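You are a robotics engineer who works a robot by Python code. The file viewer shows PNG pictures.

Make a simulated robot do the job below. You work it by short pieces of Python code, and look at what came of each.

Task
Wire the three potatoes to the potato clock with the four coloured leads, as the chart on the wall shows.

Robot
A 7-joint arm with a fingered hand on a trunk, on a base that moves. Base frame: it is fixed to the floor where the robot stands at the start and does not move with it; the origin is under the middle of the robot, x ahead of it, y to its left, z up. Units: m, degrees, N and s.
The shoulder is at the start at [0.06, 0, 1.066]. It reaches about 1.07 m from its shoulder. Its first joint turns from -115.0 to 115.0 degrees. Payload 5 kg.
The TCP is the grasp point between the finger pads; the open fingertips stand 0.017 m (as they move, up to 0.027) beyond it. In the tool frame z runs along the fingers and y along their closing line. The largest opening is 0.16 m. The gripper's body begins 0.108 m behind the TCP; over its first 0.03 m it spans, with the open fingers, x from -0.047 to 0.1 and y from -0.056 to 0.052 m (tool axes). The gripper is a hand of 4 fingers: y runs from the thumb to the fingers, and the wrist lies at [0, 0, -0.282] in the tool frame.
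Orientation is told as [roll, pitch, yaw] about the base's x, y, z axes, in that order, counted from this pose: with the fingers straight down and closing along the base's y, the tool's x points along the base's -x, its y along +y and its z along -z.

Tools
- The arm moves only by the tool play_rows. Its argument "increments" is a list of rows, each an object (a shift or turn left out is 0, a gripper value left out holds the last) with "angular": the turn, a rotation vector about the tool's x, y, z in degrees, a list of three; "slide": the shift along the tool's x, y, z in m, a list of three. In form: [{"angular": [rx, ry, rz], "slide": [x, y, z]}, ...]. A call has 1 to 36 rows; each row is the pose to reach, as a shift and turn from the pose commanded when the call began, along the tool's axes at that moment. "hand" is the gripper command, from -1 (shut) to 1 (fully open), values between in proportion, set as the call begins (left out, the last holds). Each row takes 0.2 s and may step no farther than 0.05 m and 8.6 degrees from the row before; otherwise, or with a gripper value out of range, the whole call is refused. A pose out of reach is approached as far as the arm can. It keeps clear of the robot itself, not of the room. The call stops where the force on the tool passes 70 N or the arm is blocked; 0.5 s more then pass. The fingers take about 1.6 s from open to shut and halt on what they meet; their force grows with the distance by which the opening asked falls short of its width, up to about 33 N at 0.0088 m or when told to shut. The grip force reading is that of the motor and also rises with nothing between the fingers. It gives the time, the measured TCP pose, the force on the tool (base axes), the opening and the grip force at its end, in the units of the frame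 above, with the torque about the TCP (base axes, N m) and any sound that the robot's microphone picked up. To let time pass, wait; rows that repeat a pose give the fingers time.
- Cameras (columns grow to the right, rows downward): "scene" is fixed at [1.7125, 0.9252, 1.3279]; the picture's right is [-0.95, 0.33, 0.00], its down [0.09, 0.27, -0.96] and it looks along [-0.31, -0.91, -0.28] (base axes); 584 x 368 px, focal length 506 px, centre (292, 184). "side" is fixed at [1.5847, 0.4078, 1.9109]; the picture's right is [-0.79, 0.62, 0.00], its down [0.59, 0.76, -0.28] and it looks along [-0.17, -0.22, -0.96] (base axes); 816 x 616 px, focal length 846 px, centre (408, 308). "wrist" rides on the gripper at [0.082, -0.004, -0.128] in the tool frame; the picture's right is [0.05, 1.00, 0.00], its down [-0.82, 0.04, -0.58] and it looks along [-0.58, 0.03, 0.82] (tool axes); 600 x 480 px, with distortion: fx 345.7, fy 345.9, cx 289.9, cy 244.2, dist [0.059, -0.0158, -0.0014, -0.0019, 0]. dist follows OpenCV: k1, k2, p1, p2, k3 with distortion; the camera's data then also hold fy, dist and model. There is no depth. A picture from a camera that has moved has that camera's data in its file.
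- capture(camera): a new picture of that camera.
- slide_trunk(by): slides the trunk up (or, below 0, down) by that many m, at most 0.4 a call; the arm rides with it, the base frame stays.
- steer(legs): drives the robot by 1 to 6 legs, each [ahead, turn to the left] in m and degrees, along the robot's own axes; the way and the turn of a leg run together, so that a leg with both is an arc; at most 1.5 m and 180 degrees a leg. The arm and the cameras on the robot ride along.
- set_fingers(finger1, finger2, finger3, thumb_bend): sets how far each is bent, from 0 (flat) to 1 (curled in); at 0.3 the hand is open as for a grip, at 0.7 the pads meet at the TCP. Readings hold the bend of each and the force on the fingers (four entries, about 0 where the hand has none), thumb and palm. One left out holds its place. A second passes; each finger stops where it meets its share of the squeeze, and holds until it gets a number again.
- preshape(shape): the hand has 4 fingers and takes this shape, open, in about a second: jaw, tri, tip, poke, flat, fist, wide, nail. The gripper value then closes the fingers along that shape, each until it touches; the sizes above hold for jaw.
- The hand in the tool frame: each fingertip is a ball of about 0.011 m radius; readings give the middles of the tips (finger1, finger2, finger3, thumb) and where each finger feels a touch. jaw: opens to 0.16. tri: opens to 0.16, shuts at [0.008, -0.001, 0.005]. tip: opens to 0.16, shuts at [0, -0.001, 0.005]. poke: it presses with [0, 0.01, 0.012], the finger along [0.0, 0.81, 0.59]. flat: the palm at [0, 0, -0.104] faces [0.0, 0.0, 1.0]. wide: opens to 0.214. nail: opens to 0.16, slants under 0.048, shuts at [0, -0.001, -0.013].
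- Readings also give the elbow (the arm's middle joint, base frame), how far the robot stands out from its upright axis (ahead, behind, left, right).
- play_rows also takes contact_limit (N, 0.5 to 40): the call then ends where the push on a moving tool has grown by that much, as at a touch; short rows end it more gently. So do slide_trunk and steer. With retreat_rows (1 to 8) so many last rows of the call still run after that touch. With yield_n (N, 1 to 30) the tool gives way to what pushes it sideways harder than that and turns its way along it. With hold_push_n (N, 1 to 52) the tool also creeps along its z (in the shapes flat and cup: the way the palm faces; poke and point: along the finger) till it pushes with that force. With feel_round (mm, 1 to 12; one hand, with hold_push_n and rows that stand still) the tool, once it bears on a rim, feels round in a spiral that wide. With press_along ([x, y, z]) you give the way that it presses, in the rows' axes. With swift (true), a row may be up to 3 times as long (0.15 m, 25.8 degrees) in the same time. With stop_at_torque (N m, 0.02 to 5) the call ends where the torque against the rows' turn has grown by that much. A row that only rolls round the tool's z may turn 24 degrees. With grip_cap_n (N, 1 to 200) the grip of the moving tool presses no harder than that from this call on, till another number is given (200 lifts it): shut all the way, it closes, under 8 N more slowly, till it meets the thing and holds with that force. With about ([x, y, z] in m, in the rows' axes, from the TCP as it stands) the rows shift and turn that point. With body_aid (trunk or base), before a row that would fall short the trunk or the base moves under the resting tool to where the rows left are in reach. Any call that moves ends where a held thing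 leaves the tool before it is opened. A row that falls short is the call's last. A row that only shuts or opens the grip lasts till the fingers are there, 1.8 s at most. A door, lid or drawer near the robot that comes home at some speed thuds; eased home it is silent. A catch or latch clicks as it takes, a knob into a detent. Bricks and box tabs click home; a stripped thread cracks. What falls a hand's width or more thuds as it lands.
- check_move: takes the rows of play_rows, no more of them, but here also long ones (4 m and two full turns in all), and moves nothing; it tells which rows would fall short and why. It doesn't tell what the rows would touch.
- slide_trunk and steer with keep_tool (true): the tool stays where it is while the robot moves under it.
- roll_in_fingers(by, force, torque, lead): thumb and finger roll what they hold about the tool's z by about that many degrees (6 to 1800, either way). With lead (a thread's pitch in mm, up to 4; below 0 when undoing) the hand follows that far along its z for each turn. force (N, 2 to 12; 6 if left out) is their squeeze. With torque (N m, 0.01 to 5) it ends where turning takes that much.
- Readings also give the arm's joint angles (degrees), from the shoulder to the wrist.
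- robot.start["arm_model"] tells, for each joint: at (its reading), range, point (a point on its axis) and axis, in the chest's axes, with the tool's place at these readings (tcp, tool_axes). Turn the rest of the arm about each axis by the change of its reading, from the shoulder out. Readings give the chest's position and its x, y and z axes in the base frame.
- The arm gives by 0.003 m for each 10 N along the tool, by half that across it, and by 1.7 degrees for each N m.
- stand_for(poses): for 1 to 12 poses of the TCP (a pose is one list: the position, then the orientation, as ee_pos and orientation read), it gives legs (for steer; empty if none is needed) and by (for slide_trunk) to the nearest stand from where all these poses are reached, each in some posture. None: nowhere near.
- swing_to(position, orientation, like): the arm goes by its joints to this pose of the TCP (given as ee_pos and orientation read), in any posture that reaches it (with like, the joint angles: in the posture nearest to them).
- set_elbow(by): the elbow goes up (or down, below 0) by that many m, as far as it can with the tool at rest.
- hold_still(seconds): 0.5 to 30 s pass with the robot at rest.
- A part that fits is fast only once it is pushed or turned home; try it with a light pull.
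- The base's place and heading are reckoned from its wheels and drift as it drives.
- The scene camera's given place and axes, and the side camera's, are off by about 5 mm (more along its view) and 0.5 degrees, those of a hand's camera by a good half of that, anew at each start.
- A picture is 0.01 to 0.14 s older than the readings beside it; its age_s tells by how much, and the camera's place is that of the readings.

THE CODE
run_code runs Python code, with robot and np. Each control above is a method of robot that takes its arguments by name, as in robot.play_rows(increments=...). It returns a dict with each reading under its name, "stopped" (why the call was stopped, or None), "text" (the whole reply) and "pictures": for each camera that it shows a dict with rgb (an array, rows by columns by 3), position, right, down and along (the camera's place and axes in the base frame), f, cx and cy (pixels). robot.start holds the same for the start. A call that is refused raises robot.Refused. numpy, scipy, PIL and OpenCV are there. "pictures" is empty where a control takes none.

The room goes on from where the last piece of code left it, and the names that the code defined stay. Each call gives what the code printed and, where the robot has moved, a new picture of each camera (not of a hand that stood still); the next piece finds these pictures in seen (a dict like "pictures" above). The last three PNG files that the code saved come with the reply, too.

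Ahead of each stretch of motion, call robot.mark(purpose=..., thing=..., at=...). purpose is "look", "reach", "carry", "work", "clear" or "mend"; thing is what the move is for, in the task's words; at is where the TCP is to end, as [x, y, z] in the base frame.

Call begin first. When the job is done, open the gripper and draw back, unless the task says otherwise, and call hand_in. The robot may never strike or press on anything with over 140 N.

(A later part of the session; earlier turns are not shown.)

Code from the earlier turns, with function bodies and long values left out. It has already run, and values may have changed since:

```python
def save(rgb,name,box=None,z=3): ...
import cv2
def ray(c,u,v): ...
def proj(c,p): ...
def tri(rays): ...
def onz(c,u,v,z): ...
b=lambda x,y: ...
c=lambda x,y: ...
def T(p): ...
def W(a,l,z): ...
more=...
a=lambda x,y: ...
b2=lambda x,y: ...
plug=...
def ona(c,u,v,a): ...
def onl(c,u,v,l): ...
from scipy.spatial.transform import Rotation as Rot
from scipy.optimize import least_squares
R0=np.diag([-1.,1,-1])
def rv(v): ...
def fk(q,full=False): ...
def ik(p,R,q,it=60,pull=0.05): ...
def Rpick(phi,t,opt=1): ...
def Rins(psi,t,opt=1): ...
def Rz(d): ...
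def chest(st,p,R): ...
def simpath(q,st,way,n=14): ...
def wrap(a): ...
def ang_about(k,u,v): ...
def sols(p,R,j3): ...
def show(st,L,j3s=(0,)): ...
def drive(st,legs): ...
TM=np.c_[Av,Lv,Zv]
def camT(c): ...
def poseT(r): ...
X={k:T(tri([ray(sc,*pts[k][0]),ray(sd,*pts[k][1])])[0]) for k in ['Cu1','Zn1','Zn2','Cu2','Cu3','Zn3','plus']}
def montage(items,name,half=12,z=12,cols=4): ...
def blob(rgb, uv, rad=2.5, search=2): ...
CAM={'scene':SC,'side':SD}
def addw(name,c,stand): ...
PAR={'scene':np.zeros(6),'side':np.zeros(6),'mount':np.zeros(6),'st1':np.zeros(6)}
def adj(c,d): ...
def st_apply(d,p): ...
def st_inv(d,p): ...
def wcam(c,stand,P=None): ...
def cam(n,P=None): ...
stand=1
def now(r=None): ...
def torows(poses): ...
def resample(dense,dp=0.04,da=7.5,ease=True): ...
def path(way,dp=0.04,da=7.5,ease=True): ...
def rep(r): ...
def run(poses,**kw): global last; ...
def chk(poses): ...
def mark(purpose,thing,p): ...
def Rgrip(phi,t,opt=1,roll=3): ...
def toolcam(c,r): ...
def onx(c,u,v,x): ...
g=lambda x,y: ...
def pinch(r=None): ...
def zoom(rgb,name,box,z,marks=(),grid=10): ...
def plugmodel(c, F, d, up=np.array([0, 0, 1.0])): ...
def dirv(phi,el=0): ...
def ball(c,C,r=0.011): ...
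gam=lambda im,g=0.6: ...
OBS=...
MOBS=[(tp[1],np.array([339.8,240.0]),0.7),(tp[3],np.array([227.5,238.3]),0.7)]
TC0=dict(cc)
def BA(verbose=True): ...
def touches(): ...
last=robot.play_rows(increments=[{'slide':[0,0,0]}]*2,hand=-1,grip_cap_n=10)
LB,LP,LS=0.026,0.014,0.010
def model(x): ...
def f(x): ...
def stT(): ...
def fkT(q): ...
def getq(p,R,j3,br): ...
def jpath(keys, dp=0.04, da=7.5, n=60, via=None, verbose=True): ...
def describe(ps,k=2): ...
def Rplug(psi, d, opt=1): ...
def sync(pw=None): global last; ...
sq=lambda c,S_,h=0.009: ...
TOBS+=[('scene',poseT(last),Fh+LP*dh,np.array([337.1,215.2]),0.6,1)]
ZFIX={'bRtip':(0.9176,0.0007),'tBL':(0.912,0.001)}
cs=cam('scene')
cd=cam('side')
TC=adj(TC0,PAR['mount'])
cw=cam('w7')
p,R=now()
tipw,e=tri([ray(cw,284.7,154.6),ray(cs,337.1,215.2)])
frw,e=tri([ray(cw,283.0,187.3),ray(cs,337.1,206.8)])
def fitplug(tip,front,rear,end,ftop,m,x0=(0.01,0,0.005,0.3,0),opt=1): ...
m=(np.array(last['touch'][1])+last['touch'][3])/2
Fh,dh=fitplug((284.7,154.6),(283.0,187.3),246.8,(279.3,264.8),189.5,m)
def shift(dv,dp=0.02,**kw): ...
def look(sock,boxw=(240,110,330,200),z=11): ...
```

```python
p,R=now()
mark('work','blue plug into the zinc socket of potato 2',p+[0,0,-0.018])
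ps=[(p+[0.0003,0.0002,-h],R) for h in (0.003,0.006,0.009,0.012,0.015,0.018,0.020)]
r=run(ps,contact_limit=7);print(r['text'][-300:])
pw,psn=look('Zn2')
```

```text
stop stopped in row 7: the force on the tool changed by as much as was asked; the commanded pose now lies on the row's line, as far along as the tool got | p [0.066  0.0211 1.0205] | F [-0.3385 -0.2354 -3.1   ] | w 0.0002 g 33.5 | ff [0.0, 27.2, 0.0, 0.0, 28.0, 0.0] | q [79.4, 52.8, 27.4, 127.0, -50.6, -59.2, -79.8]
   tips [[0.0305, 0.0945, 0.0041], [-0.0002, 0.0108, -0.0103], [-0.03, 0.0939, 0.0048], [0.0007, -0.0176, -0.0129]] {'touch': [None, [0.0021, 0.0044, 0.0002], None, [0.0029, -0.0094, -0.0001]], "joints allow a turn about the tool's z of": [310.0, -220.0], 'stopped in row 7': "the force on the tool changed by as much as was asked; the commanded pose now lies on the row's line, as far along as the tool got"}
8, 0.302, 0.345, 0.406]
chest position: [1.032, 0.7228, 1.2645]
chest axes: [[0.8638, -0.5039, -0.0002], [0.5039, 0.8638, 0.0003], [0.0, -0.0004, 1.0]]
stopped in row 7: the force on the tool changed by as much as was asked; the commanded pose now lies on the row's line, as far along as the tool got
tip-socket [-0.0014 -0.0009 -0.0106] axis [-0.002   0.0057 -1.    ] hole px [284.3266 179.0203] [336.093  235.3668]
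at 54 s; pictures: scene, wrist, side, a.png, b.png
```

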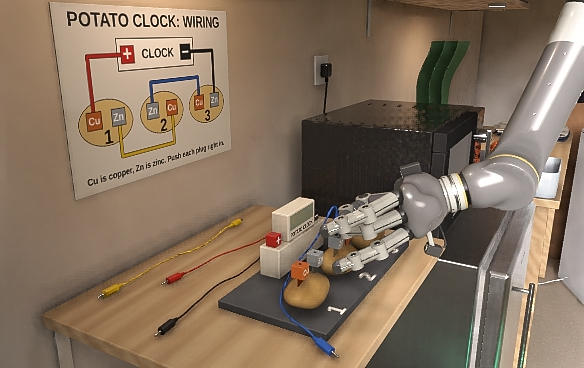

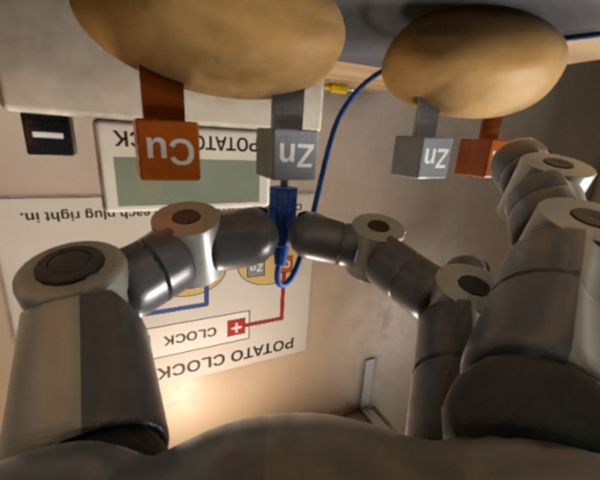

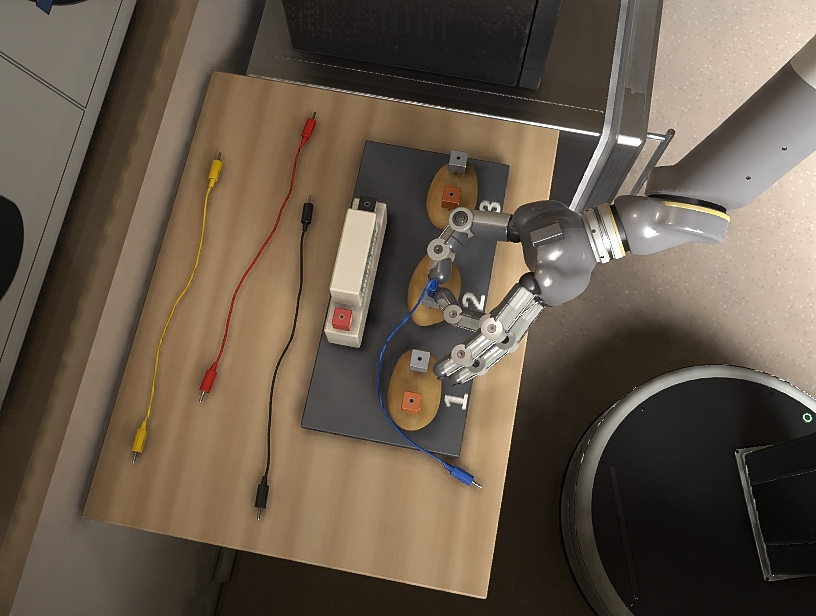

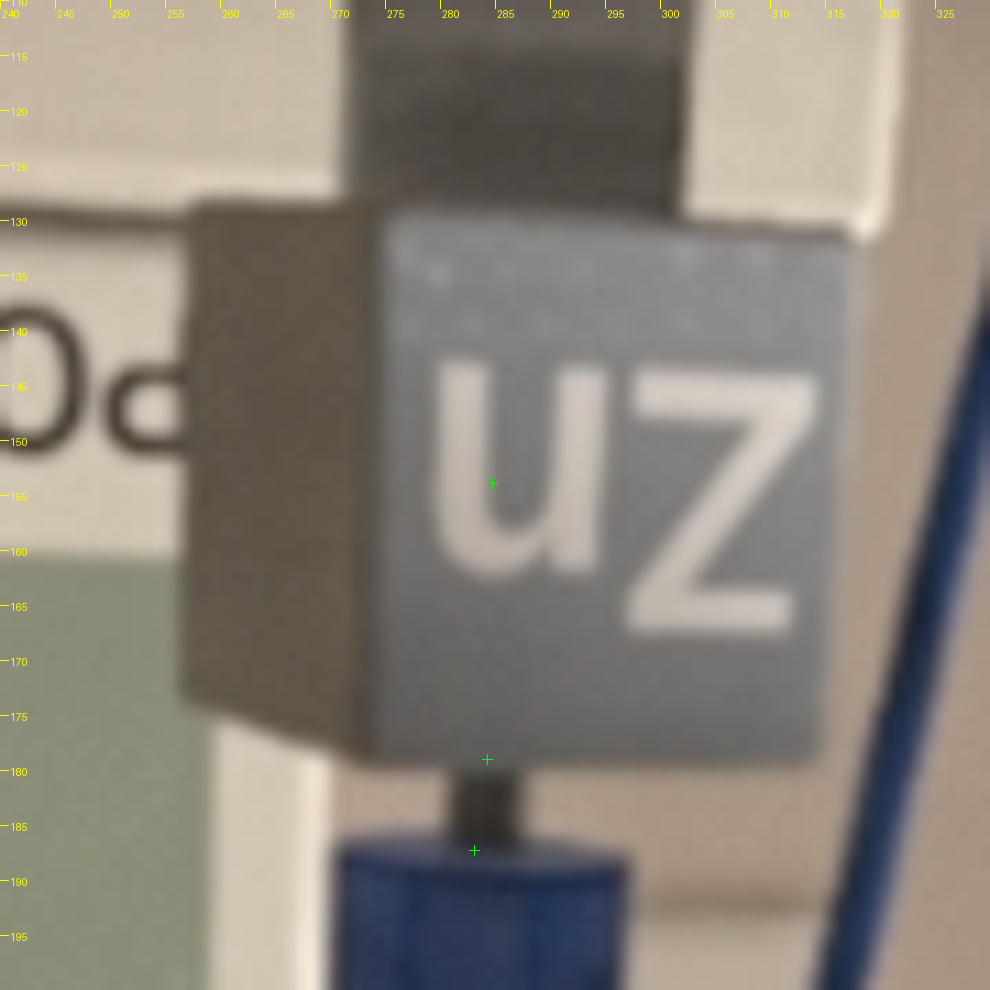

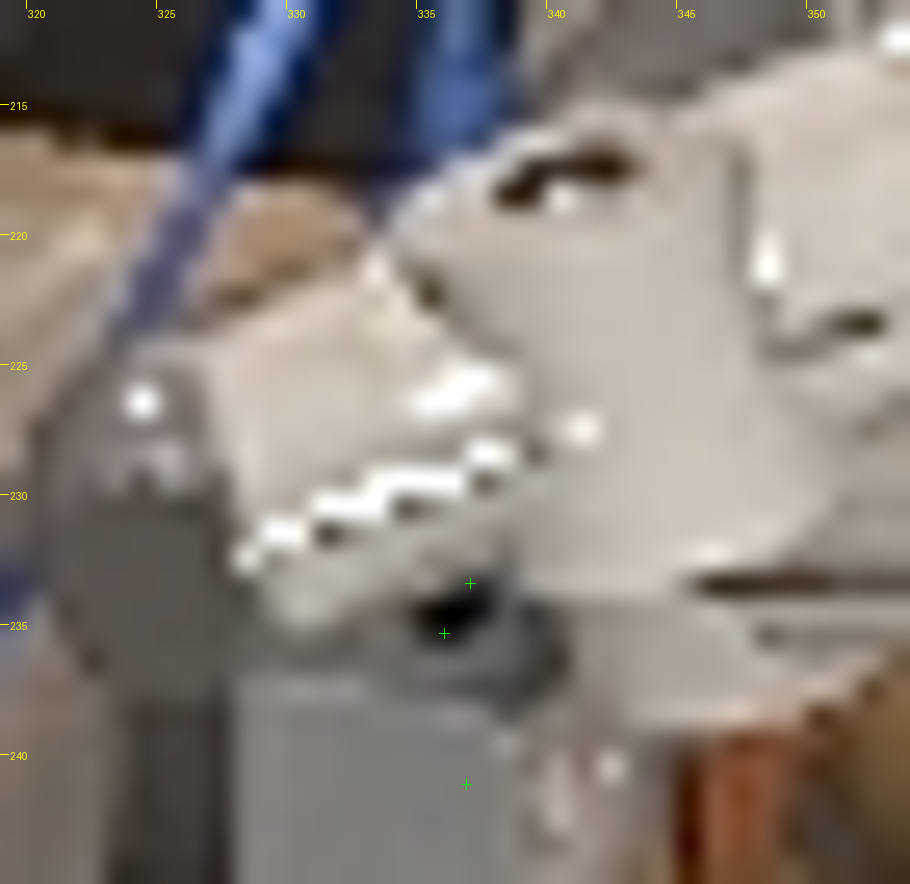

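```python
p,R=now()
ps=[(p+[0,0,-h],R) for h in (0.002,0.004,0.006,0.0075,0.009,0.009)]
r=run(ps,contact_limit=25)
pw,psn=look('Zn2')
```

```text
stop None | p [0.0657 0.0213 1.0162] | F [ 0.0671 -2.0507 10.4   ] | w 0.0002 g 32.9 | ff [0.0, 28.2, 0.1, 0.0, 29.4, 0.1] | q [79.1, 53.8, 27.1, 126.5, -50.5, -59.7, -80.4]
   tips [[0.0305, 0.0945, 0.0041], [-0.0002, 0.0108, -0.0103], [-0.03, 0.0939, 0.0048], [0.0007, -0.0176, -0.0129]] {'touch': [None, [0.0017, 0.004, -0.001], None, [0.0036, -0.0088, -0.0014]], "joints allow a turn about the tool's z of": [310.0, -230.0], 'heard': 'snap'}
tip-socket [-0.0008 -0.0009 -0.0141] axis [ 0.0046  0.0049 -1.    ] hole px [284.2993 187.1554] [336.093  235.3668]
at 56 s; pictures: scene, wrist, side, a.png, b.png
```

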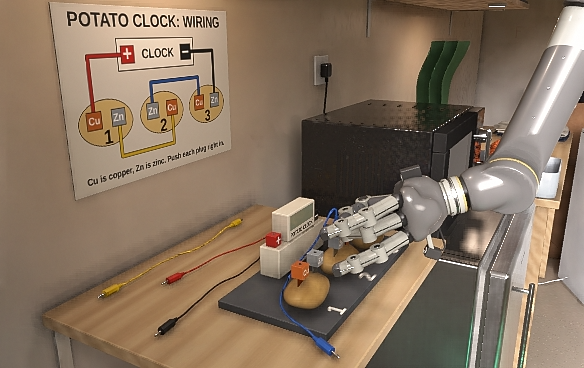

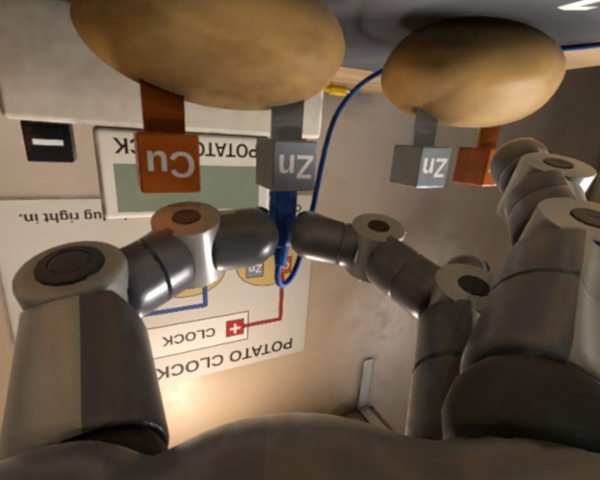

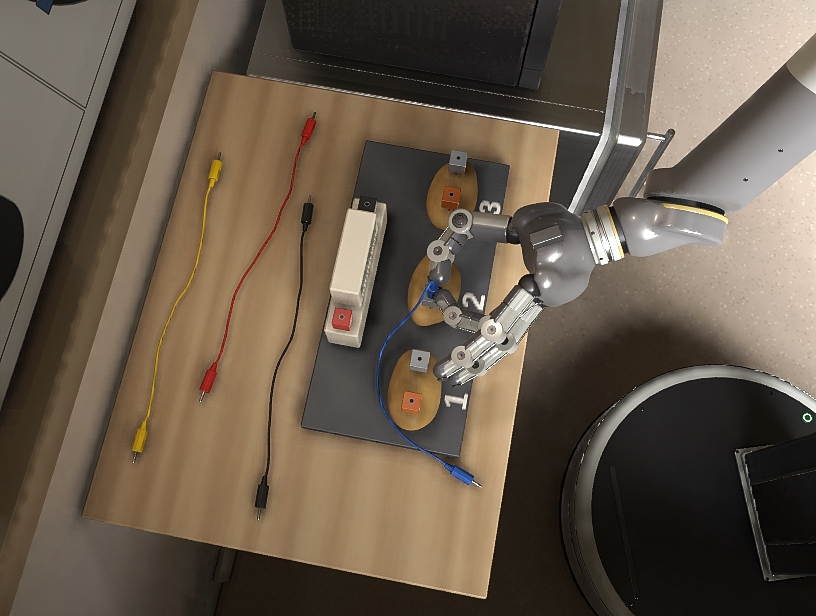

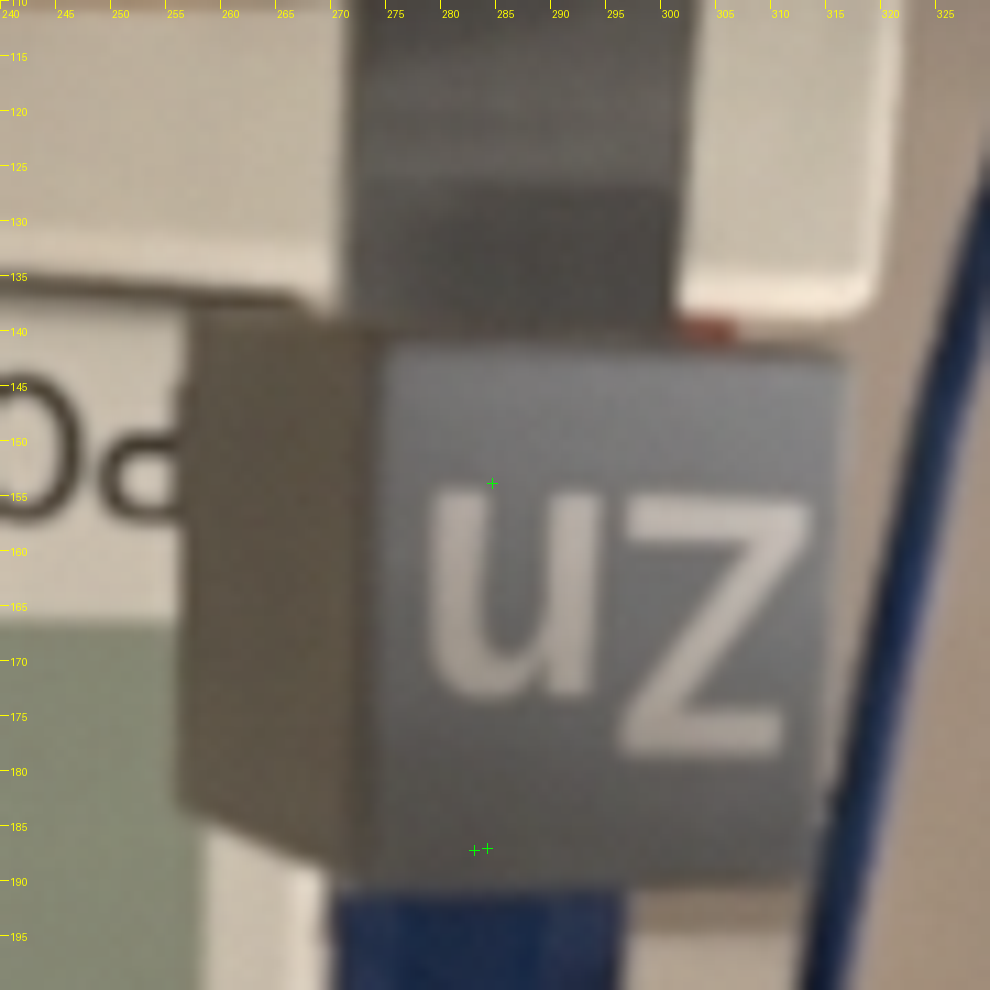

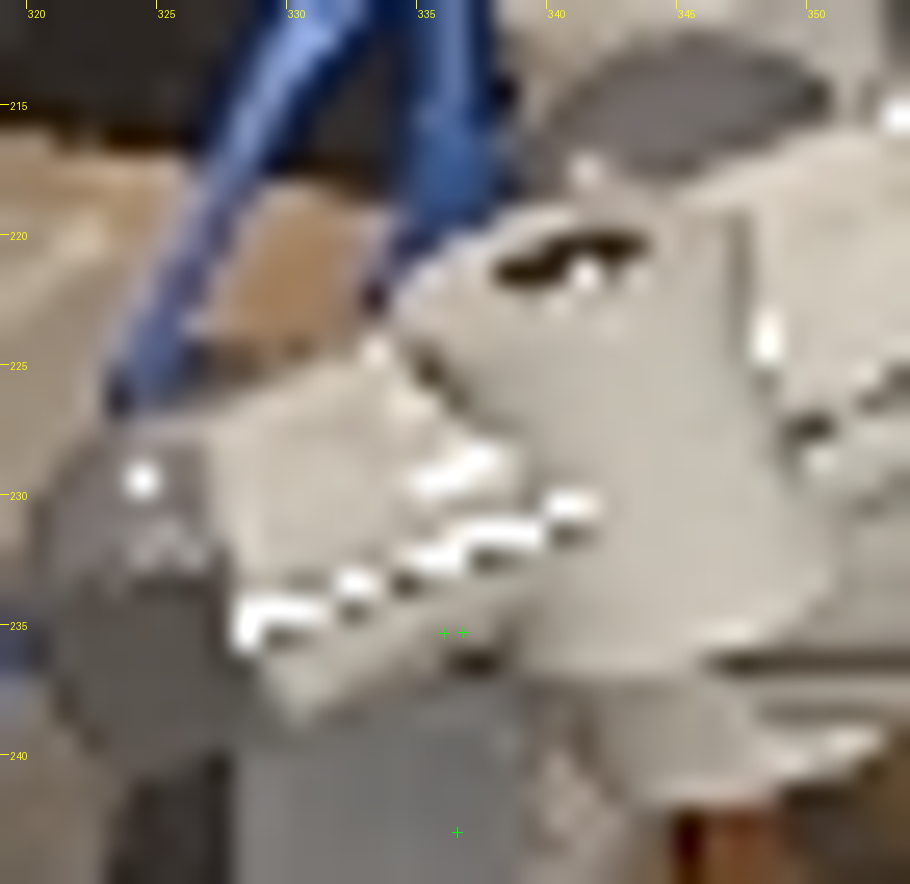

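```python
def rel(dvs,**kw):
    p,R=now();return run([(p+np.array(v,float),R) for v in dvs],**kw)
z0=now()[0][2]
r=rel([(0,0,0.003),(0,0,0.0062),(0,0,0.0062),(0,0,0.0062)])
pw=sync();print(now()[0][2]-z0)
zoom(gam(pw['rgb'],0.8),'a.png',(240,130,330,220),8)
```

```text
stop None | p [0.0657 0.0213 1.0163] | F [ 0.4715 -1.74   -6.1   ] | w 0.0002 g 32.6 | ff [0.0, 26.5, 0.1, 0.0, 28.9, 0.0] | q [79.2, 53.3, 27.1, 126.8, -50.4, -59.4, -80.1]
   tips [[0.0305, 0.0945, 0.0041], [-0.0002, 0.0108, -0.0103], [-0.03, 0.0939, 0.0048], [0.0007, -0.0176, -0.0129]] {'mean force': [-1.03, -2.05, -5.61], 'touch': [None, [0.0011, 0.0035, -0.0005], None, [0.0026, -0.009, -0.001]], "joints allow a turn about the tool's z of": [310.0, -220.0]}
-0.00015475140385246
at 56 s; pictures: scene, wrist, side, a.png
```

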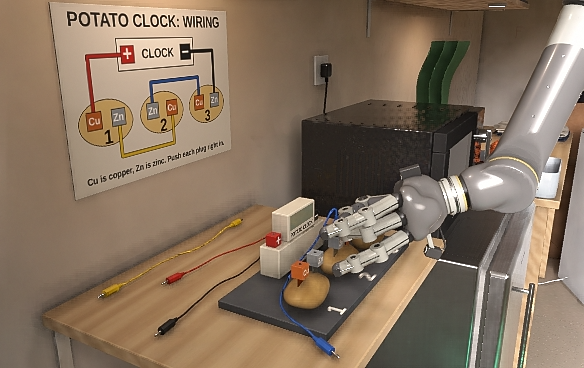

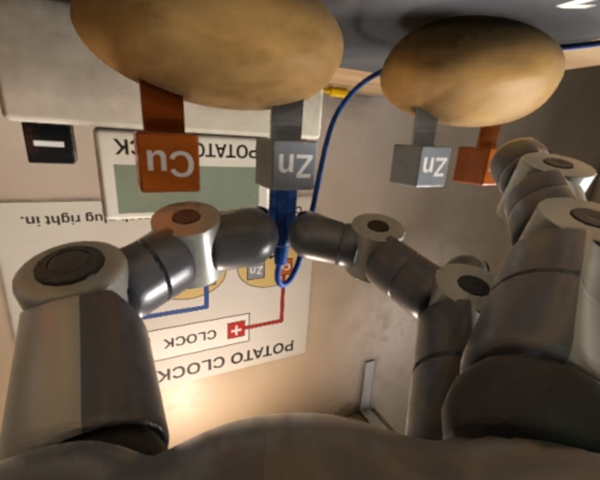

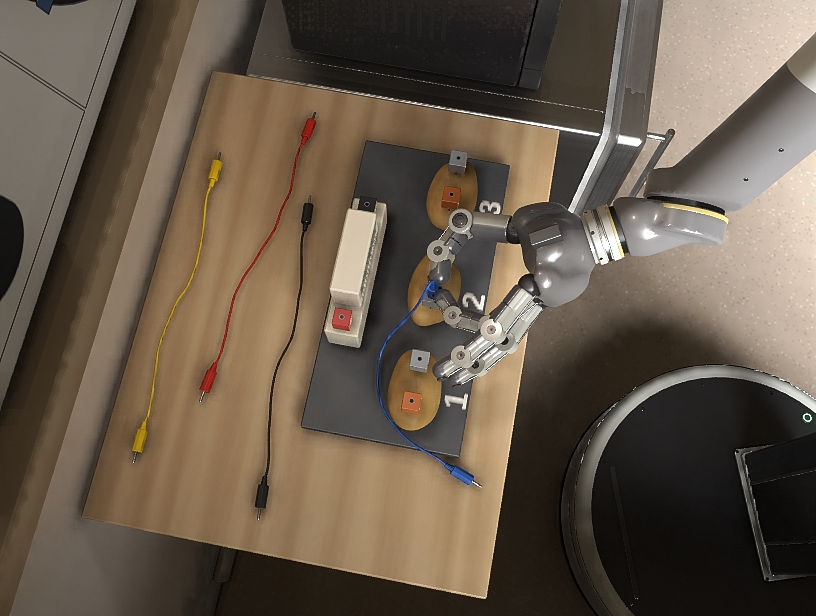

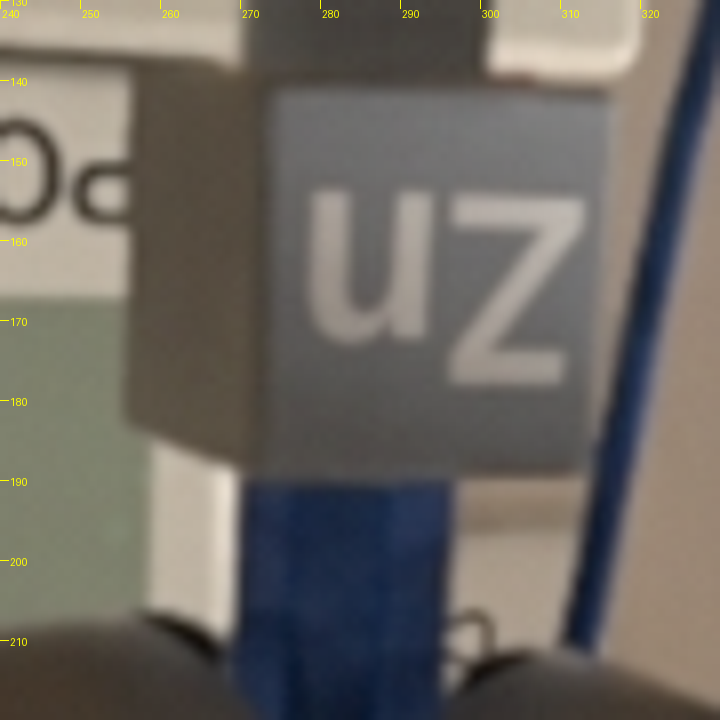

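```python
p,R=now()
mark('clear','blue plug in potato 2',p-0.05*R[:,2]+[0,0,0.02])
r=rel([(0,0,-0.002),(0,0,-0.002),(0,0,-0.002)],hand=-0.7)
```

```text
stop None | p [0.0644 0.0214 1.0159] | F [-0.1879 -0.367  -0.9   ] | w 0.0201 g 0.1 | ff [0.0, 0.0, 0.0, 0.1, 0.0, 0.1] | q [79.1, 53.7, 27.1, 126.6, -50.4, -59.5, -80.2]
   tips [[0.03, 0.1147, -0.0053], [-0.0002, 0.0217, -0.0107], [-0.0299, 0.1103, -0.004], [0.0007, -0.0254, -0.0141]] {'mean force': [-0.68, -0.32, -0.25], "joints allow a turn about the tool's z of": [310.0, -230.0]}
at 57 s; pictures: scene, wrist, side
```

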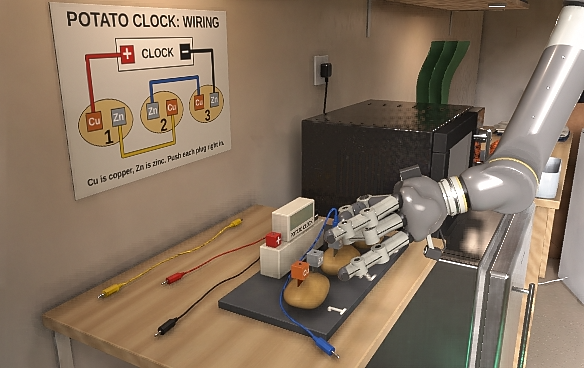

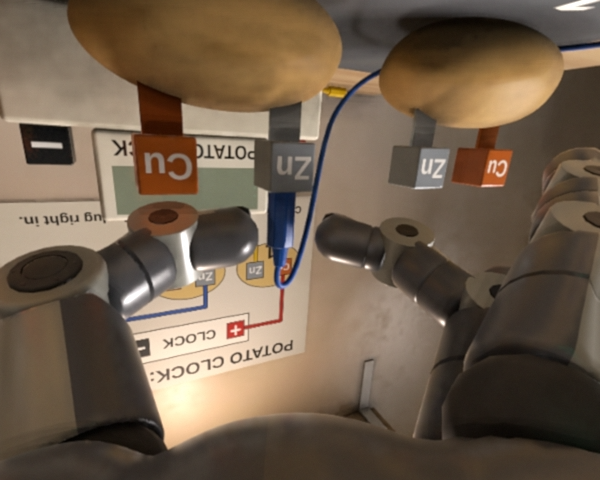

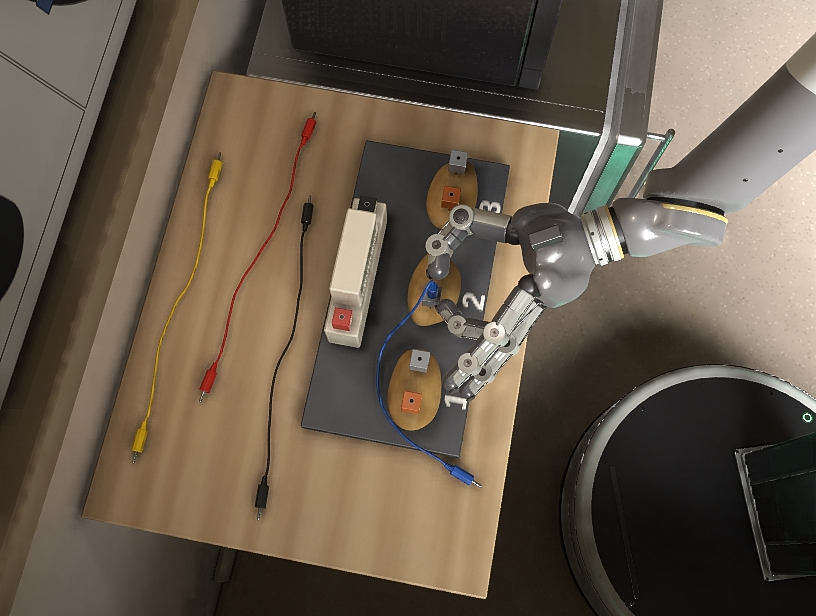

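```python
sync()
for z in(0.05,0.15,0.3): print('base rim',z,[np.round(onz(cd,*uv,z)[:2],3) for uv in[(561,520),(730,366),(600,420),(590,610)]])
print('counter',[onz(cam('w1'),*uv,z) for z in(0.9,0.93) for uv in[(411,241),(598,5)]],'face floor',onz(cam('w1'),385,166,0.0),onz(cam('w1'),420,30,0.0))
for k in('mwFLbot','mwBLbot','frFLtop','handle'):print(k,tri([ray(cs,*more[k][0]),ray(cd,*more[k][1])]))
def onl2(c,u,v,l): o,d=ray(c,u,v);return o+d*(l-o[1])/d[1]
print(onl2(cs,302,121,-0.376),onl2(cs,446,134,-0.376))
PL={k:[onz(cd,*q,0.9176) for q in v] for k,v in plug.items()}
for k in PL:print(k,*PL[k])
L=[('kL B',((.215,.271,.917),Rpick(95,25,-1))),('up',((0.25,-0.04,1.23),Rins(55,35,-1))),('far',((0.33,-0.22,1.22),Rins(30,35,-1))),('minus B',((.162,-.077,1.016),Rins(58,18,-1))),('minus B hov',((.162,-.077,1.06),Rins(58,18,-1))),
('b2 A',((-.012,.2,.917),Rpick(155,25))),('b2 B',((-.012,.2,.917),Rpick(155,25,-1))),('Cu3 A',((.067,-.108,1.016),Rins(25,18))),('kR A',((.33,-.21,.917),Rpick(-40,25))),('Zn3 A',((.067,-.156,1.016),Rins(25,18))),
('yR A',((.372,-.12,.917),Rpick(-90,25))),('yL B',((.372,.236,.917),Rpick(90,25,-1))),('Zn1 A',((.067,.094,1.016),Rins(20,18))),('Cu2 A',((.067,-.031,1.016),Rins(22,18))),('rR B',((.267,-.2,.917),Rpick(-95,25,-1))),('Cu1 B',((.067,.142,1.016),Rins(-30,18,-1))),('rL A',((.311,.151,.917),Rpick(83,25))),('plus A',((.162,.063,1.016),Rins(-85,18)))]
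show((-0.428,0.11,1.30,-12),L,(0,-30,30))
```

```text
base rim 0.05 [array([-0.264,  0.164]), array([-0.592, -0.242]), array([-0.32 , -0.065]), array([-0.349,  0.333])]
base rim 0.15 [array([-0.248,  0.172]), array([-0.558, -0.213]), array([-0.3  , -0.045]), array([-0.328,  0.331])]
base rim 0.3 [array([-0.224,  0.183]), array([-0.507, -0.169]), array([-0.272, -0.016]), array([-0.297,  0.329])]
counter [array([0.1592, 0.4545, 0.9   ]), array([-0.1974,  0.4674,  0.9   ]), array([0.1441, 0.4351, 0.93  ]), array([-0.1909,  0.4472,  0.93  ])] face floor [0.3207 0.7195 0.    ] [-0.1402  0.5795  0.    ]
mwFLbot (array([-0.0225, -0.3778,  0.823 ]), [0.0022348582411542695, 0.0022348582411543874])
mwBLbot (array([ 0.3491, -0.3825,  0.8195]), [0.0022186397479993063, 0.0022186397479992703])
frFLtop (array([-0.1637, -0.2967,  0.8532]), [0.008424584672558058, 0.008424584672558064])
handle (array([-0.2267, -0.3535,  0.8044]), [0.0011466749038503805, 0.001146674903850367])
[ 0.3481 -0.376   1.1118] [-0.0109 -0.376   1.112 ]
yR [ 0.3764 -0.1477  0.9176] [ 0.3762 -0.1356  0.9176] [ 0.3759 -0.1084  0.9176]
rR [ 0.2679 -0.2283  0.9176] [ 0.269  -0.2169  0.9176] [ 0.2717 -0.1898  0.9176]
kR [ 0.2481 -0.1104  0.9176] [ 0.2467 -0.0986  0.9176] [ 0.2441 -0.0721  0.9176]
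yL [0.3751 0.2606 0.9176] [0.375  0.2468 0.9176] [0.3751 0.2205 0.9176]
rL [0.3171 0.1764 0.9176] [0.3155 0.1622 0.9176] [0.3124 0.1363 0.9176]
kL [0.2165 0.2959 0.9176] [0.2176 0.2816 0.9176] [0.2199 0.2561 0.9176]
bR [-0.0297 -0.245   0.9176] [-0.0293 -0.2346  0.9176] [-0.0286 -0.2057  0.9176]
bL [-0.0168  0.1622  0.9176] [-0.0172  0.1486  0.9176] [-0.0178  0.1219  0.9176]
(-0.428, 0.11, 1.3, -12)
 kL B      [-17, 57, 0, 89, 28, 48, 135] [-127, -48, -20] | [-38, 62, -30, 89, 51, 66, 115] [-93, -66, -29] | [4, 62, 30, 89, -13, 40, 166] [-172, -40, 7]
 up        [22, 34, 0, 93, 38, 82, -55] [-95, -82, 172] | [0, 38, -30, 93, 46, 97, -66] [-75, -97, 173] | [44, 38, 30, 93, 26, 69, -42] [-116, -69, 176]
 far       [29, 45, 0, 75, 46, 69, -36] [-96, -69, -178] | [11, 49, -30, 75, 60, 85, -46] [-71, -85, -176] | [47, 49, 30, 75, 26, 56, -22] [-124, -56, -172]
 minus B   [34, 62, 0, 93, 41, 95, -94] [-81, -95, 143] | [11, 68, -30, 93, 47, 124, -113] [-46, -124, 154] | [57, 68, 30, 93, 25, 72, -74] [-115, -72, 146]
 minus B hov [34, 57, 0, 96, 40, 96, -92] [-81, -96, 146] | [11, 62, -30, 96, 45, 124, -111] [-49, -124, 156] | [57, 62, 30, 96, 27, 74, -73] [-112, -74, 148]
 b2 A      [-18, 47, 0, 115, 7, 48, -89] [-148, -48, 117] | [-45, 53, -30, 115, 32, 62, -116] [-115, -62, 98] | [8, 53, 30, 115, -30, 48, -57] [175, -48, 148]
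 b2 B      [-18, 47, 0, 115, 7, 48, 91] [-148, -48, -63] | [-45, 53, -30, 115, 32, 62, 64] [-114, -62, -82] | [8, 53, 30, 115, -30, 48, 123] [175, -48, -32]
 Cu3 A     [47, 54, 0, 126, 72, 86, 65] [-59, -86, -66] | [16, 61, -30, 126, 68, 121, 54] [-29, -121, -43] | [77, 61, 30, 126, 68, 53, 76] [-84, -53, -76]
 kR A      [9, 63, 0, 76, -31, 22, 126] [160, -22, -43] | [-10, 67, -30, 76, 37, 26, 76] [-130, -26, -91] | [27, 67, 30, 76, -81, 37, 148] [118, -37, -13]
 Zn3 A     [50, 55, 0, 120, 66, 85, 71] [-64, -85, -60] | [21, 62, -30, 120, 65, 119, 59] [-34, -119, -40] | [79, 62, 30, 120, 59, 55, 85] [-91, -55, -66]
 yR A      [-4, 79, 0, 41, -48, 71, 168] [171, -71, 27] | [-15, 82, -30, 41, -13, 68, 157] [-156, -68, 14] | [6, 82, 30, 41, -84, 80, 173] [142, -80, 38]
 yL B      [-14, 78, 0, 44, 9, 72, 147] [-131, -72, 7] | [-25, 80, -30, 44, 37, 81, 135] [-96, -81, 1] | [-2, 80, 30, 44, -24, 69, 160] [-166, -69, 18]
 Zn1 A      |  | 
 Cu2 A     [39, 54, 0, 138, 84, 90, 52] [-43, -90, -75] | [4, 62, -30, 138, 77, 128, 46] [-11, -128, -42] | [73, 62, 30, 138, 88, 55, 54] [-62, -55, -96]
 rR B      [3, 65, 0, 70, -50, 53, 1] [158, -53, -151] | [-14, 70, -30, 70, -8, 48, -20] [-163, -48, -175] | [21, 70, 30, 70, -86, 68, 9] [132, -68, -133]
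 Cu1 B     [-53, 55, 0, 141, -140, 93, -103] [95, -93, 133] | [-89, 63, -30, 141, -121, 56, -78] [89, -56, 132] | [-17, 63, 30, 141, -174, 133, -139] [104, -133, 139]
 rL A      [-6, 65, 0, 71, 19, 57, -38] [-131, -57, 173] | [-24, 69, -30, 71, 45, 72, -55] [-95, -72, 165] | [11, 69, 30, 71, -18, 52, -14] [-171, -52, -167]
 plus A    [-37, 62, 0, 93, -95, 98, 37] [145, -98, -83] | [-59, 68, -30, 93, -62, 76, 32] [161, -76, -105] | [-14, 68, 30, 93, -131, 127, 27] [140, -127, -62]
at 57 s; pictures: none, as the robot has not moved
```

```python
p,R=now();hz=R[:,2]*[1,1,0];hz/=np.linalg.norm(hz)
pa=p-0.035*hz+[0,0,0.012]
def chain(first,keys,**kw):
    # straight part (list of poses), then a joint-guided part, as one list of rows
    global last
    keep=last;ps1=path(first,dp=0.03);pe,Re=first[-1]
    qn=np.array(last['joint angles']);qe=getq(pe,Re,qn[2],np.sign(qn[5]))
    d=PAR['st%d'%stand];pb=W(*st_inv(d,pe));Rb=TM@rv(d[3:]).T@Re
    last=dict(last);last['ee_pos']=list(pb);last['orientation']=list(Rot.from_matrix(Rb@R0.T).as_euler('xyz',degrees=True));last['joint angles']=list(qe)
    try: ps2=jpath(keys,**kw)
    finally: last=keep
    return resample([now()]+ps1+ps2,kw.get('dp',0.04),kw.get('da',7.5))
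Rk=Rgrip(95.5,24,-1,3)
ps=chain([(pa,R)],[((0.15,0.23,1.10),Rk,0,-1)],via=[(0,0.35,(0.04,0.04,1.12))])
describe(ps);chk(ps)
```

```text
miss 0.000 qmin [  19.   34.    0.   72. -131.  -83.  -79.] qmax [ 84.  51.  27. 130. -55. -60.   8.] end [  19.   46.    0.   72. -131.  -83.    8.]
[0.054 0.016 1.019] z [ 0.86  0.4  -0.31] x [-0.28 -0.13 -0.95] low idle 0.980 cam 0.958
[0.035 0.014 1.07 ] z [ 0.81  0.49 -0.32] x [-0.24 -0.22 -0.95] low idle 1.024 cam 1.009
[0.039 0.037 1.118] z [ 0.66  0.64 -0.38] x [-0.19 -0.34 -0.92] low idle 1.068 cam 1.067
[0.051 0.068 1.12 ] z [ 0.46  0.74 -0.48] x [-0.2  -0.45 -0.87] low idle 1.076 cam 1.085
[0.072 0.106 1.118] z [ 0.25  0.75 -0.61] x [-0.16 -0.59 -0.79] low idle 1.080 cam 1.104
[0.099 0.15  1.114] z [ 0.07  0.67 -0.74] x [-0.09 -0.73 -0.68] low idle 1.084 cam 1.126
[0.131 0.201 1.106] z [-0.05  0.51 -0.86] x [ 0.01 -0.86 -0.51] low idle 1.084 cam 1.147
[0.15 0.23 1.1 ] z [-0.09  0.4  -0.91] x [ 0.07 -0.91 -0.41] low idle 1.083 cam 1.158
15 every row is in reach
fingertips at the last pose, as now bent (base frame): [[1.484, 0.332, 1.1], [1.569, 0.287, 1.112], [1.526, 0.369, 1.122], [1.603, 0.254, 1.112]]
at 57 s; pictures: scene, wrist, side
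```

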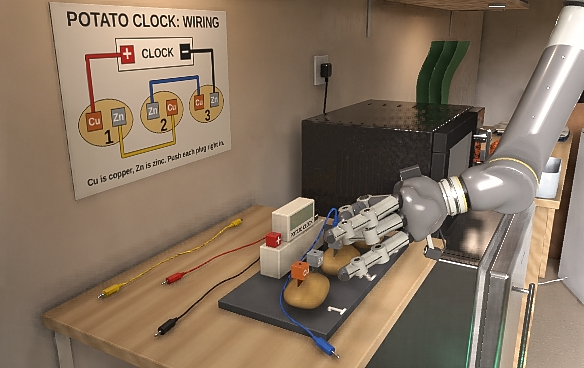

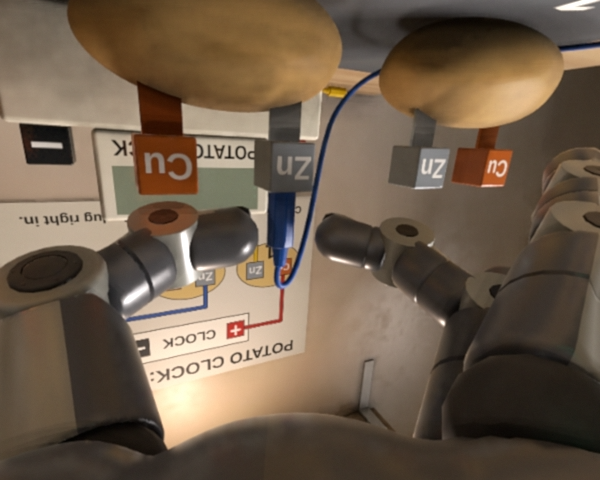

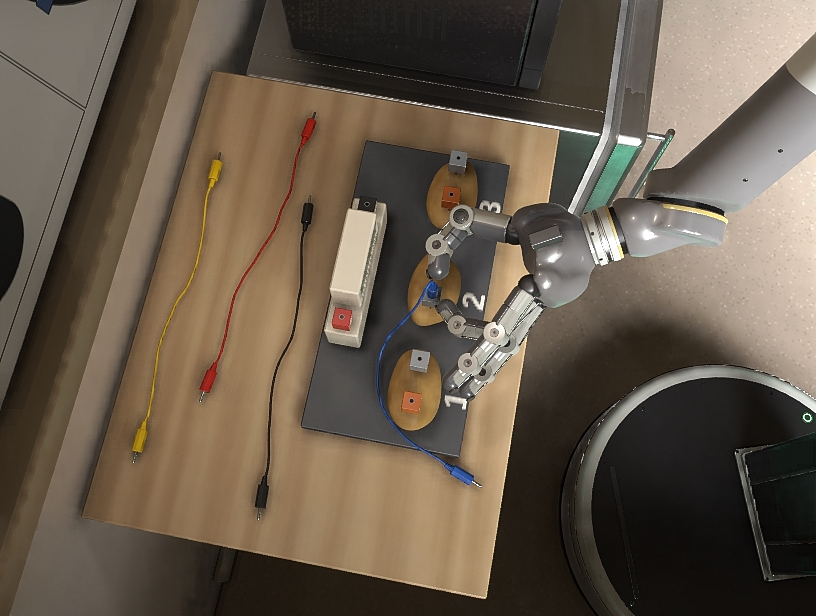

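```python
mark('clear','blue plug in potato 2',pa)
r=run(ps[:4])
```

```text
stop None | p [0.0365 0.0253 1.1023] | F [-0.3568 -1.0162  0.1   ] | w 0.0249 g 0.1 | ff [0.0, 0.0, 0.0, 0.0, 0.0, 0.0] | q [81.3, 38.2, 26.4, 126.4, -74.7, -61.0, -60.5]
   tips [[0.0296, 0.1222, -0.0128], [0.0005, 0.0225, -0.012], [-0.0302, 0.125, -0.0151], [0.0007, -0.0254, -0.0141]] {"joints allow a turn about the tool's z of": [230.0, -110.0]}
at 59 s; pictures: scene, wrist, side
```

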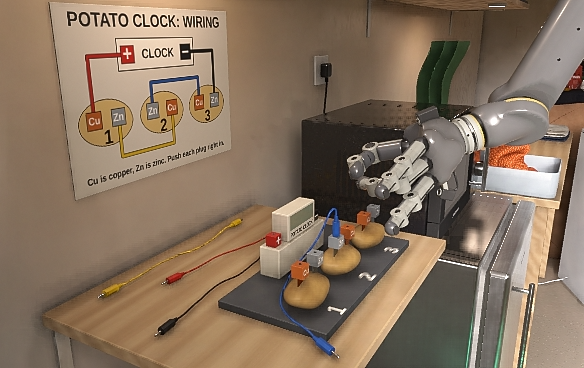

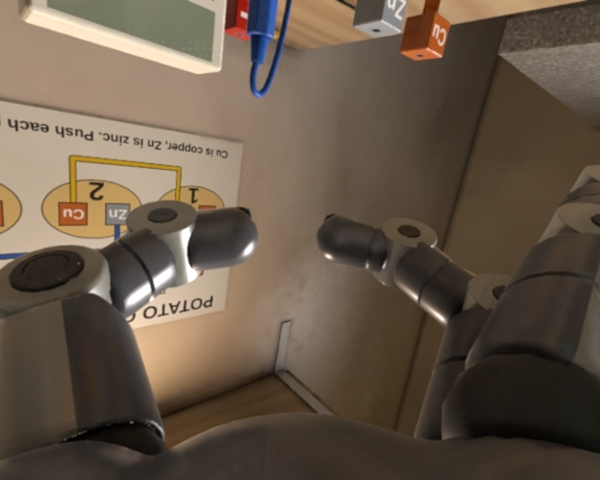

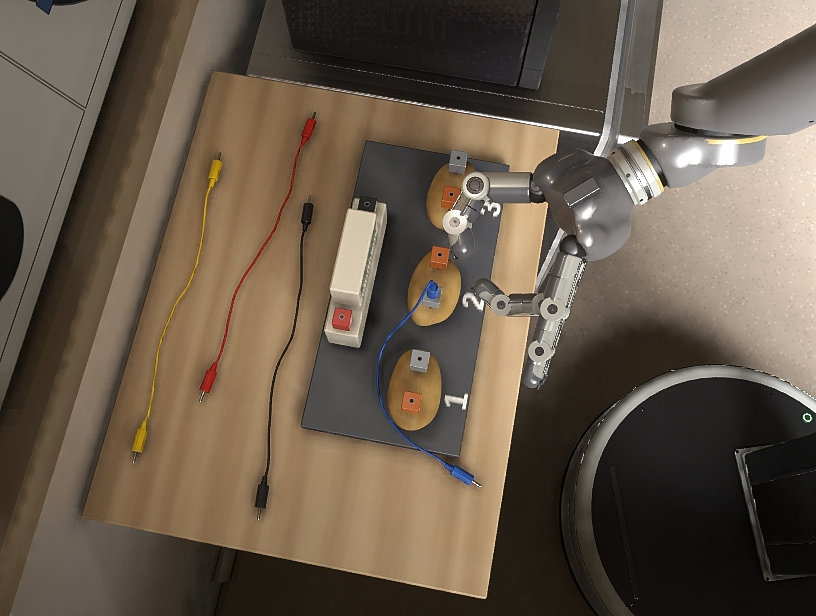

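```python
cw=wcam(camT(seen['wrist']),1)
def ona2(c,u,v,a): o,d=ray(c,u,v);return o+d*(a-o[0])/d[0]
print('bracket',ona2(cw,285,322,0.485),ona2(cw,278,372,0.485),'shelf rear edge',ona2(cw,160,415,0.485))
mark('reach','left plug of the black lead',[0.15,0.23,1.10])
r=run(ps[4:])
pw=sync();addw('w8',pw,1)
last=robot.steer(legs=[[0.135,-36]],keep_tool=True);rep(last);print(last['robot x, y, heading'],stT())
```

```text
bracket [0.485  0.4595 1.479 ] [0.485  0.4635 1.623 ] shelf rear edge [0.485  0.1618 1.614 ]
stop None | p [0.1499 0.2296 1.1013] | F [ 0.2164 -0.0563 -0.2   ] | w 0.0249 g 0.0 | ff [0.0, 0.1, 0.0, 0.0, 0.0, 0.0] | q [26.8, 46.2, 12.5, 72.3, -141.1, -80.1, 11.6]
   tips [[0.0296, 0.1222, -0.0128], [0.0005, 0.0225, -0.012], [-0.0302, 0.125, -0.0151], [0.0007, -0.0254, -0.0141]] {"joints allow a turn about the tool's z of": [170.0, -190.0]}
stop None | p [0.148  0.2288 1.1003] | F [-1.1193 -0.2171  0.    ] | w 0.0249 g 0.0 | ff [0.0, 0.0, 0.1, 0.1, 0.1, 0.0] | q [0.5, 30.3, 26.1, 103.5, -149.3, -61.2, 7.5]
   tips [[0.0296, 0.1222, -0.0128], [0.0005, 0.0225, -0.012], [-0.0302, 0.125, -0.0151], [0.0007, -0.0254, -0.0141]] {}
[1.1203, 0.6286, -66.3] (np.float64(-0.42398738487388576), np.float64(0.11034407203036639), np.float64(1.266794003374645), np.float64(-17.73899944456906))
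at 67 s; pictures: scene, wrist, side
```

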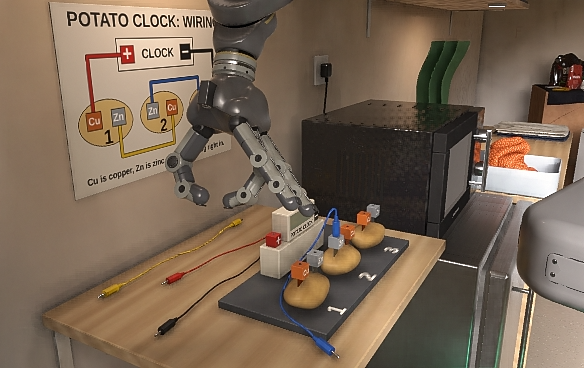

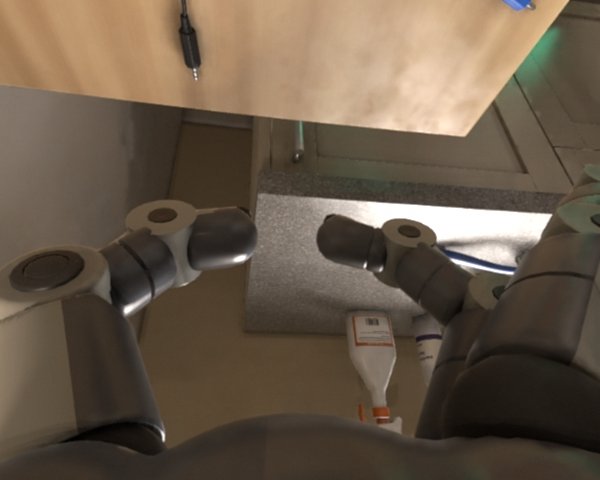

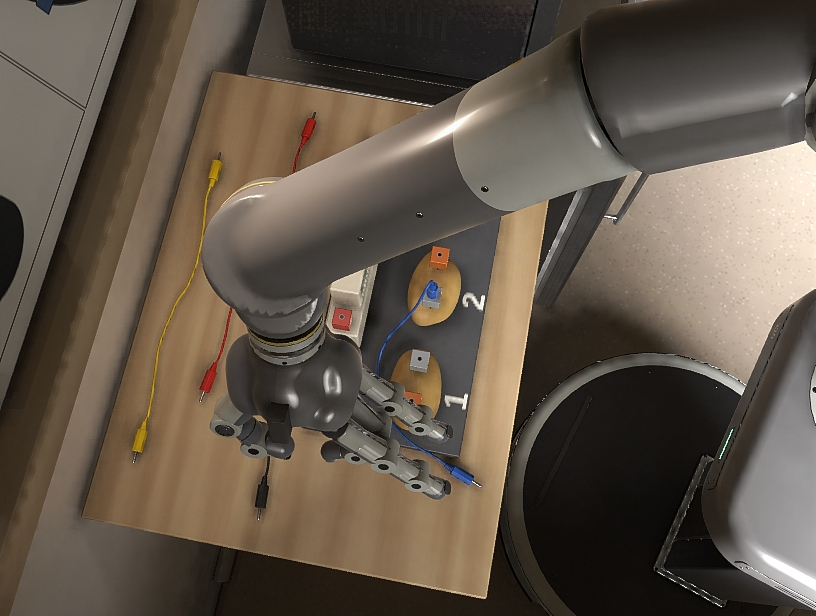

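```python
PAR['st2']=PAR['st1'].copy();stand=2
pw=sync();addw('w9',pw,2)
g8=cv2.cvtColor(np.asarray(CAM['w8']['rgb']).astype('uint8'),cv2.COLOR_RGB2GRAY);g9=cv2.cvtColor(np.asarray(pw['rgb']).astype('uint8'),cv2.COLOR_RGB2GRAY)
p9=np.array([[196.5,78],[185.5,14],[465,135.5],[530,8]],np.float32)
p8,okk,_=cv2.calcOpticalFlowPyrLK(g9,g8,p9,None,winSize=(19,19),maxLevel=3);print(p8-p9,okk.T)
for a_,b_,z in zip(p8,p9,(0.9176,0.9176,0.912,0.9176)): print(onz(cam('w8'),*a_,z),onz(cam('w9'),*b_,z))
zoom(gam(pw['rgb']),'a.png',(160,0,230,90),10,plugmodel(cam('w9'),PL['kL'][1],dirv(95)))
```

```text
[[ 1.7456  3.2767]
 [ 1.6729  4.3584]
 [ 0.1942  0.4976]
 [-1.4939  1.3033]] [[1 1 1 1]]
[0.2143 0.2986 0.9176] [0.2131 0.2928 0.9176]
[0.2175 0.2496 0.9176] [0.2158 0.2442 0.9176]
[-0.0539  0.332   0.912 ] [-0.0535  0.3285  0.912 ]
[-0.0258  0.2131  0.9176] [-0.0272  0.2103  0.9176]
at 67 s; pictures: a.png
```

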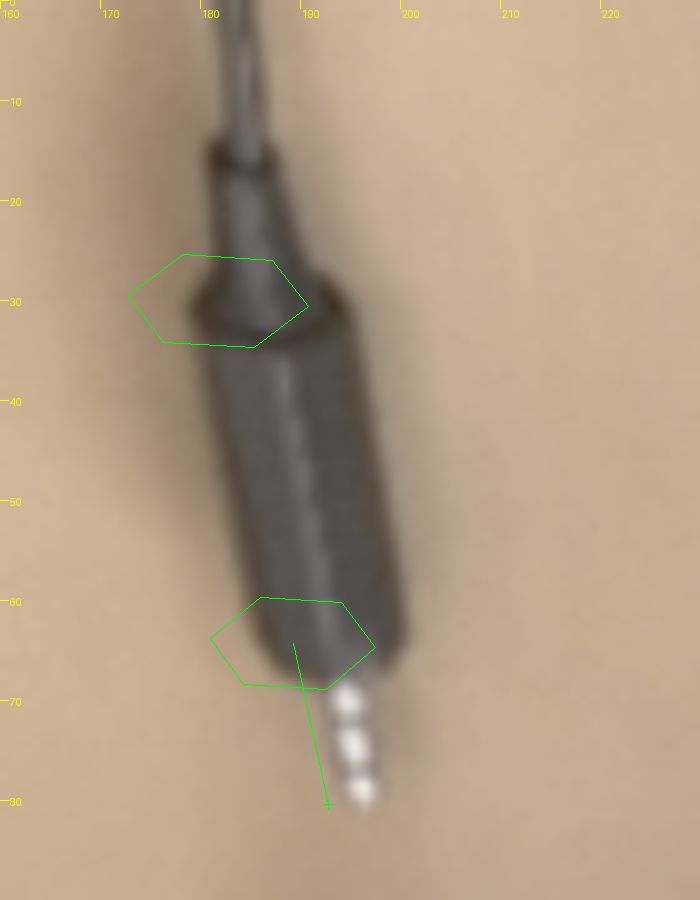

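```python
fl=p8-p9
for k,uv,i,z in[('kLtip',(196.3,80.8),0,0.9176),('kLend',(184.2,15.5),1,0.9176),('tFL',(465,135.5),2,None),('bL2',(530,8),3,0.9176)]:
    OBS+=[('w9',k,np.array(uv,float),0.4 if z else 1),('w8',k,np.array(uv)+fl[i],0.4 if z else 1)]
    if z: X[k]=onz(cam('w8'),*(np.array(uv)+fl[i]),z);ZFIX[k]=(z,0.0007)
OBS+=[('side','kLtip',np.array([258.3,520.5]),0.6),('scene','kLtip',np.array([154.4,336.6]),0.7)]
BA();cs=cam('scene');cd=cam('side');TC=adj(TC0,PAR['mount'])
d=X['kLtip']-X['kLend'];print(np.linalg.norm(d),np.degrees(np.arctan2(d[1],d[0])))
```

```text
scene [-0.4 -2.6  3.1] [-0.51 -0.04  0.23]
side [ 1.2  0.4 -7.7] [ 0.27  0.03 -0.07]
mount [-0.8  1.3 -5.8] [-0.28 -0.17 -0.15]
st1 [ 3.8 10.5 -0.1] [-0.01  0.   -0.45]
w1 [-0.2  0.4  0. ] [-0.07 -0.01 -0.03]
w2 [ 0.2 -0.4  0.1] [0.03 0.01 0.01]
w3 [0.6 0.2 0.1] [-0.01  0.03  0.01]
w4 [-0.3  0.4  0.1] [-0.02 -0.01 -0.  ]
w6 [-0.8  0.  -0.3] [ 0.   -0.05 -0.02]
w7 [ 1.2 -0.9 -0.3] [0.03 0.06 0.01]
st2 [ 8.  12.5  0. ] [0.   0.   0.13]
w8 [-0.1 -0.5 -0.3] [ 0.06 -0.01  0.01]
w9 [-0.   0.1 -0.1] [-0.01  0.    0.01]
Cu1 [0.0652 0.142  1.    ]
Cu2 [ 0.0654 -0.0315  0.9997]
Cu3 [ 0.0652 -0.1086  0.9997]
Zn1 [0.0653 0.0937 0.9999]
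Zn2 [0.0653 0.0166 0.9999]
Zn3 [ 0.0652 -0.1566  0.9999]
bL2 [-0.0269  0.2105  0.9176]
bRtip [-0.0313 -0.2457  0.9176]
boardBL [0.1893 0.1818 0.9234]
boardFL [0.0007 0.1814 0.9238]
boardFR [ 0.001  -0.1974  0.923 ]
clkTopBL [0.1755 0.042  1.0292]
clkTopFL [0.1439 0.0411 1.0289]
clkTopFR [ 0.1449 -0.0563  1.0291]
kLend [0.2176 0.2477 0.9176]
kLtip [0.2137 0.2975 0.9182]
minus [ 0.1606 -0.0778  0.9998]
plus [0.1607 0.0625 1.    ]
tBL [0.4156 0.3308 0.9109]
tBR [ 0.4159 -0.2652  0.9106]
tFL [-0.0564  0.3306  0.9104]
tabFR [-0.0556 -0.2671  0.9107]
0.049948090433608955 94.40794594646957
at 67 s; pictures: none, as the robot has not moved
```

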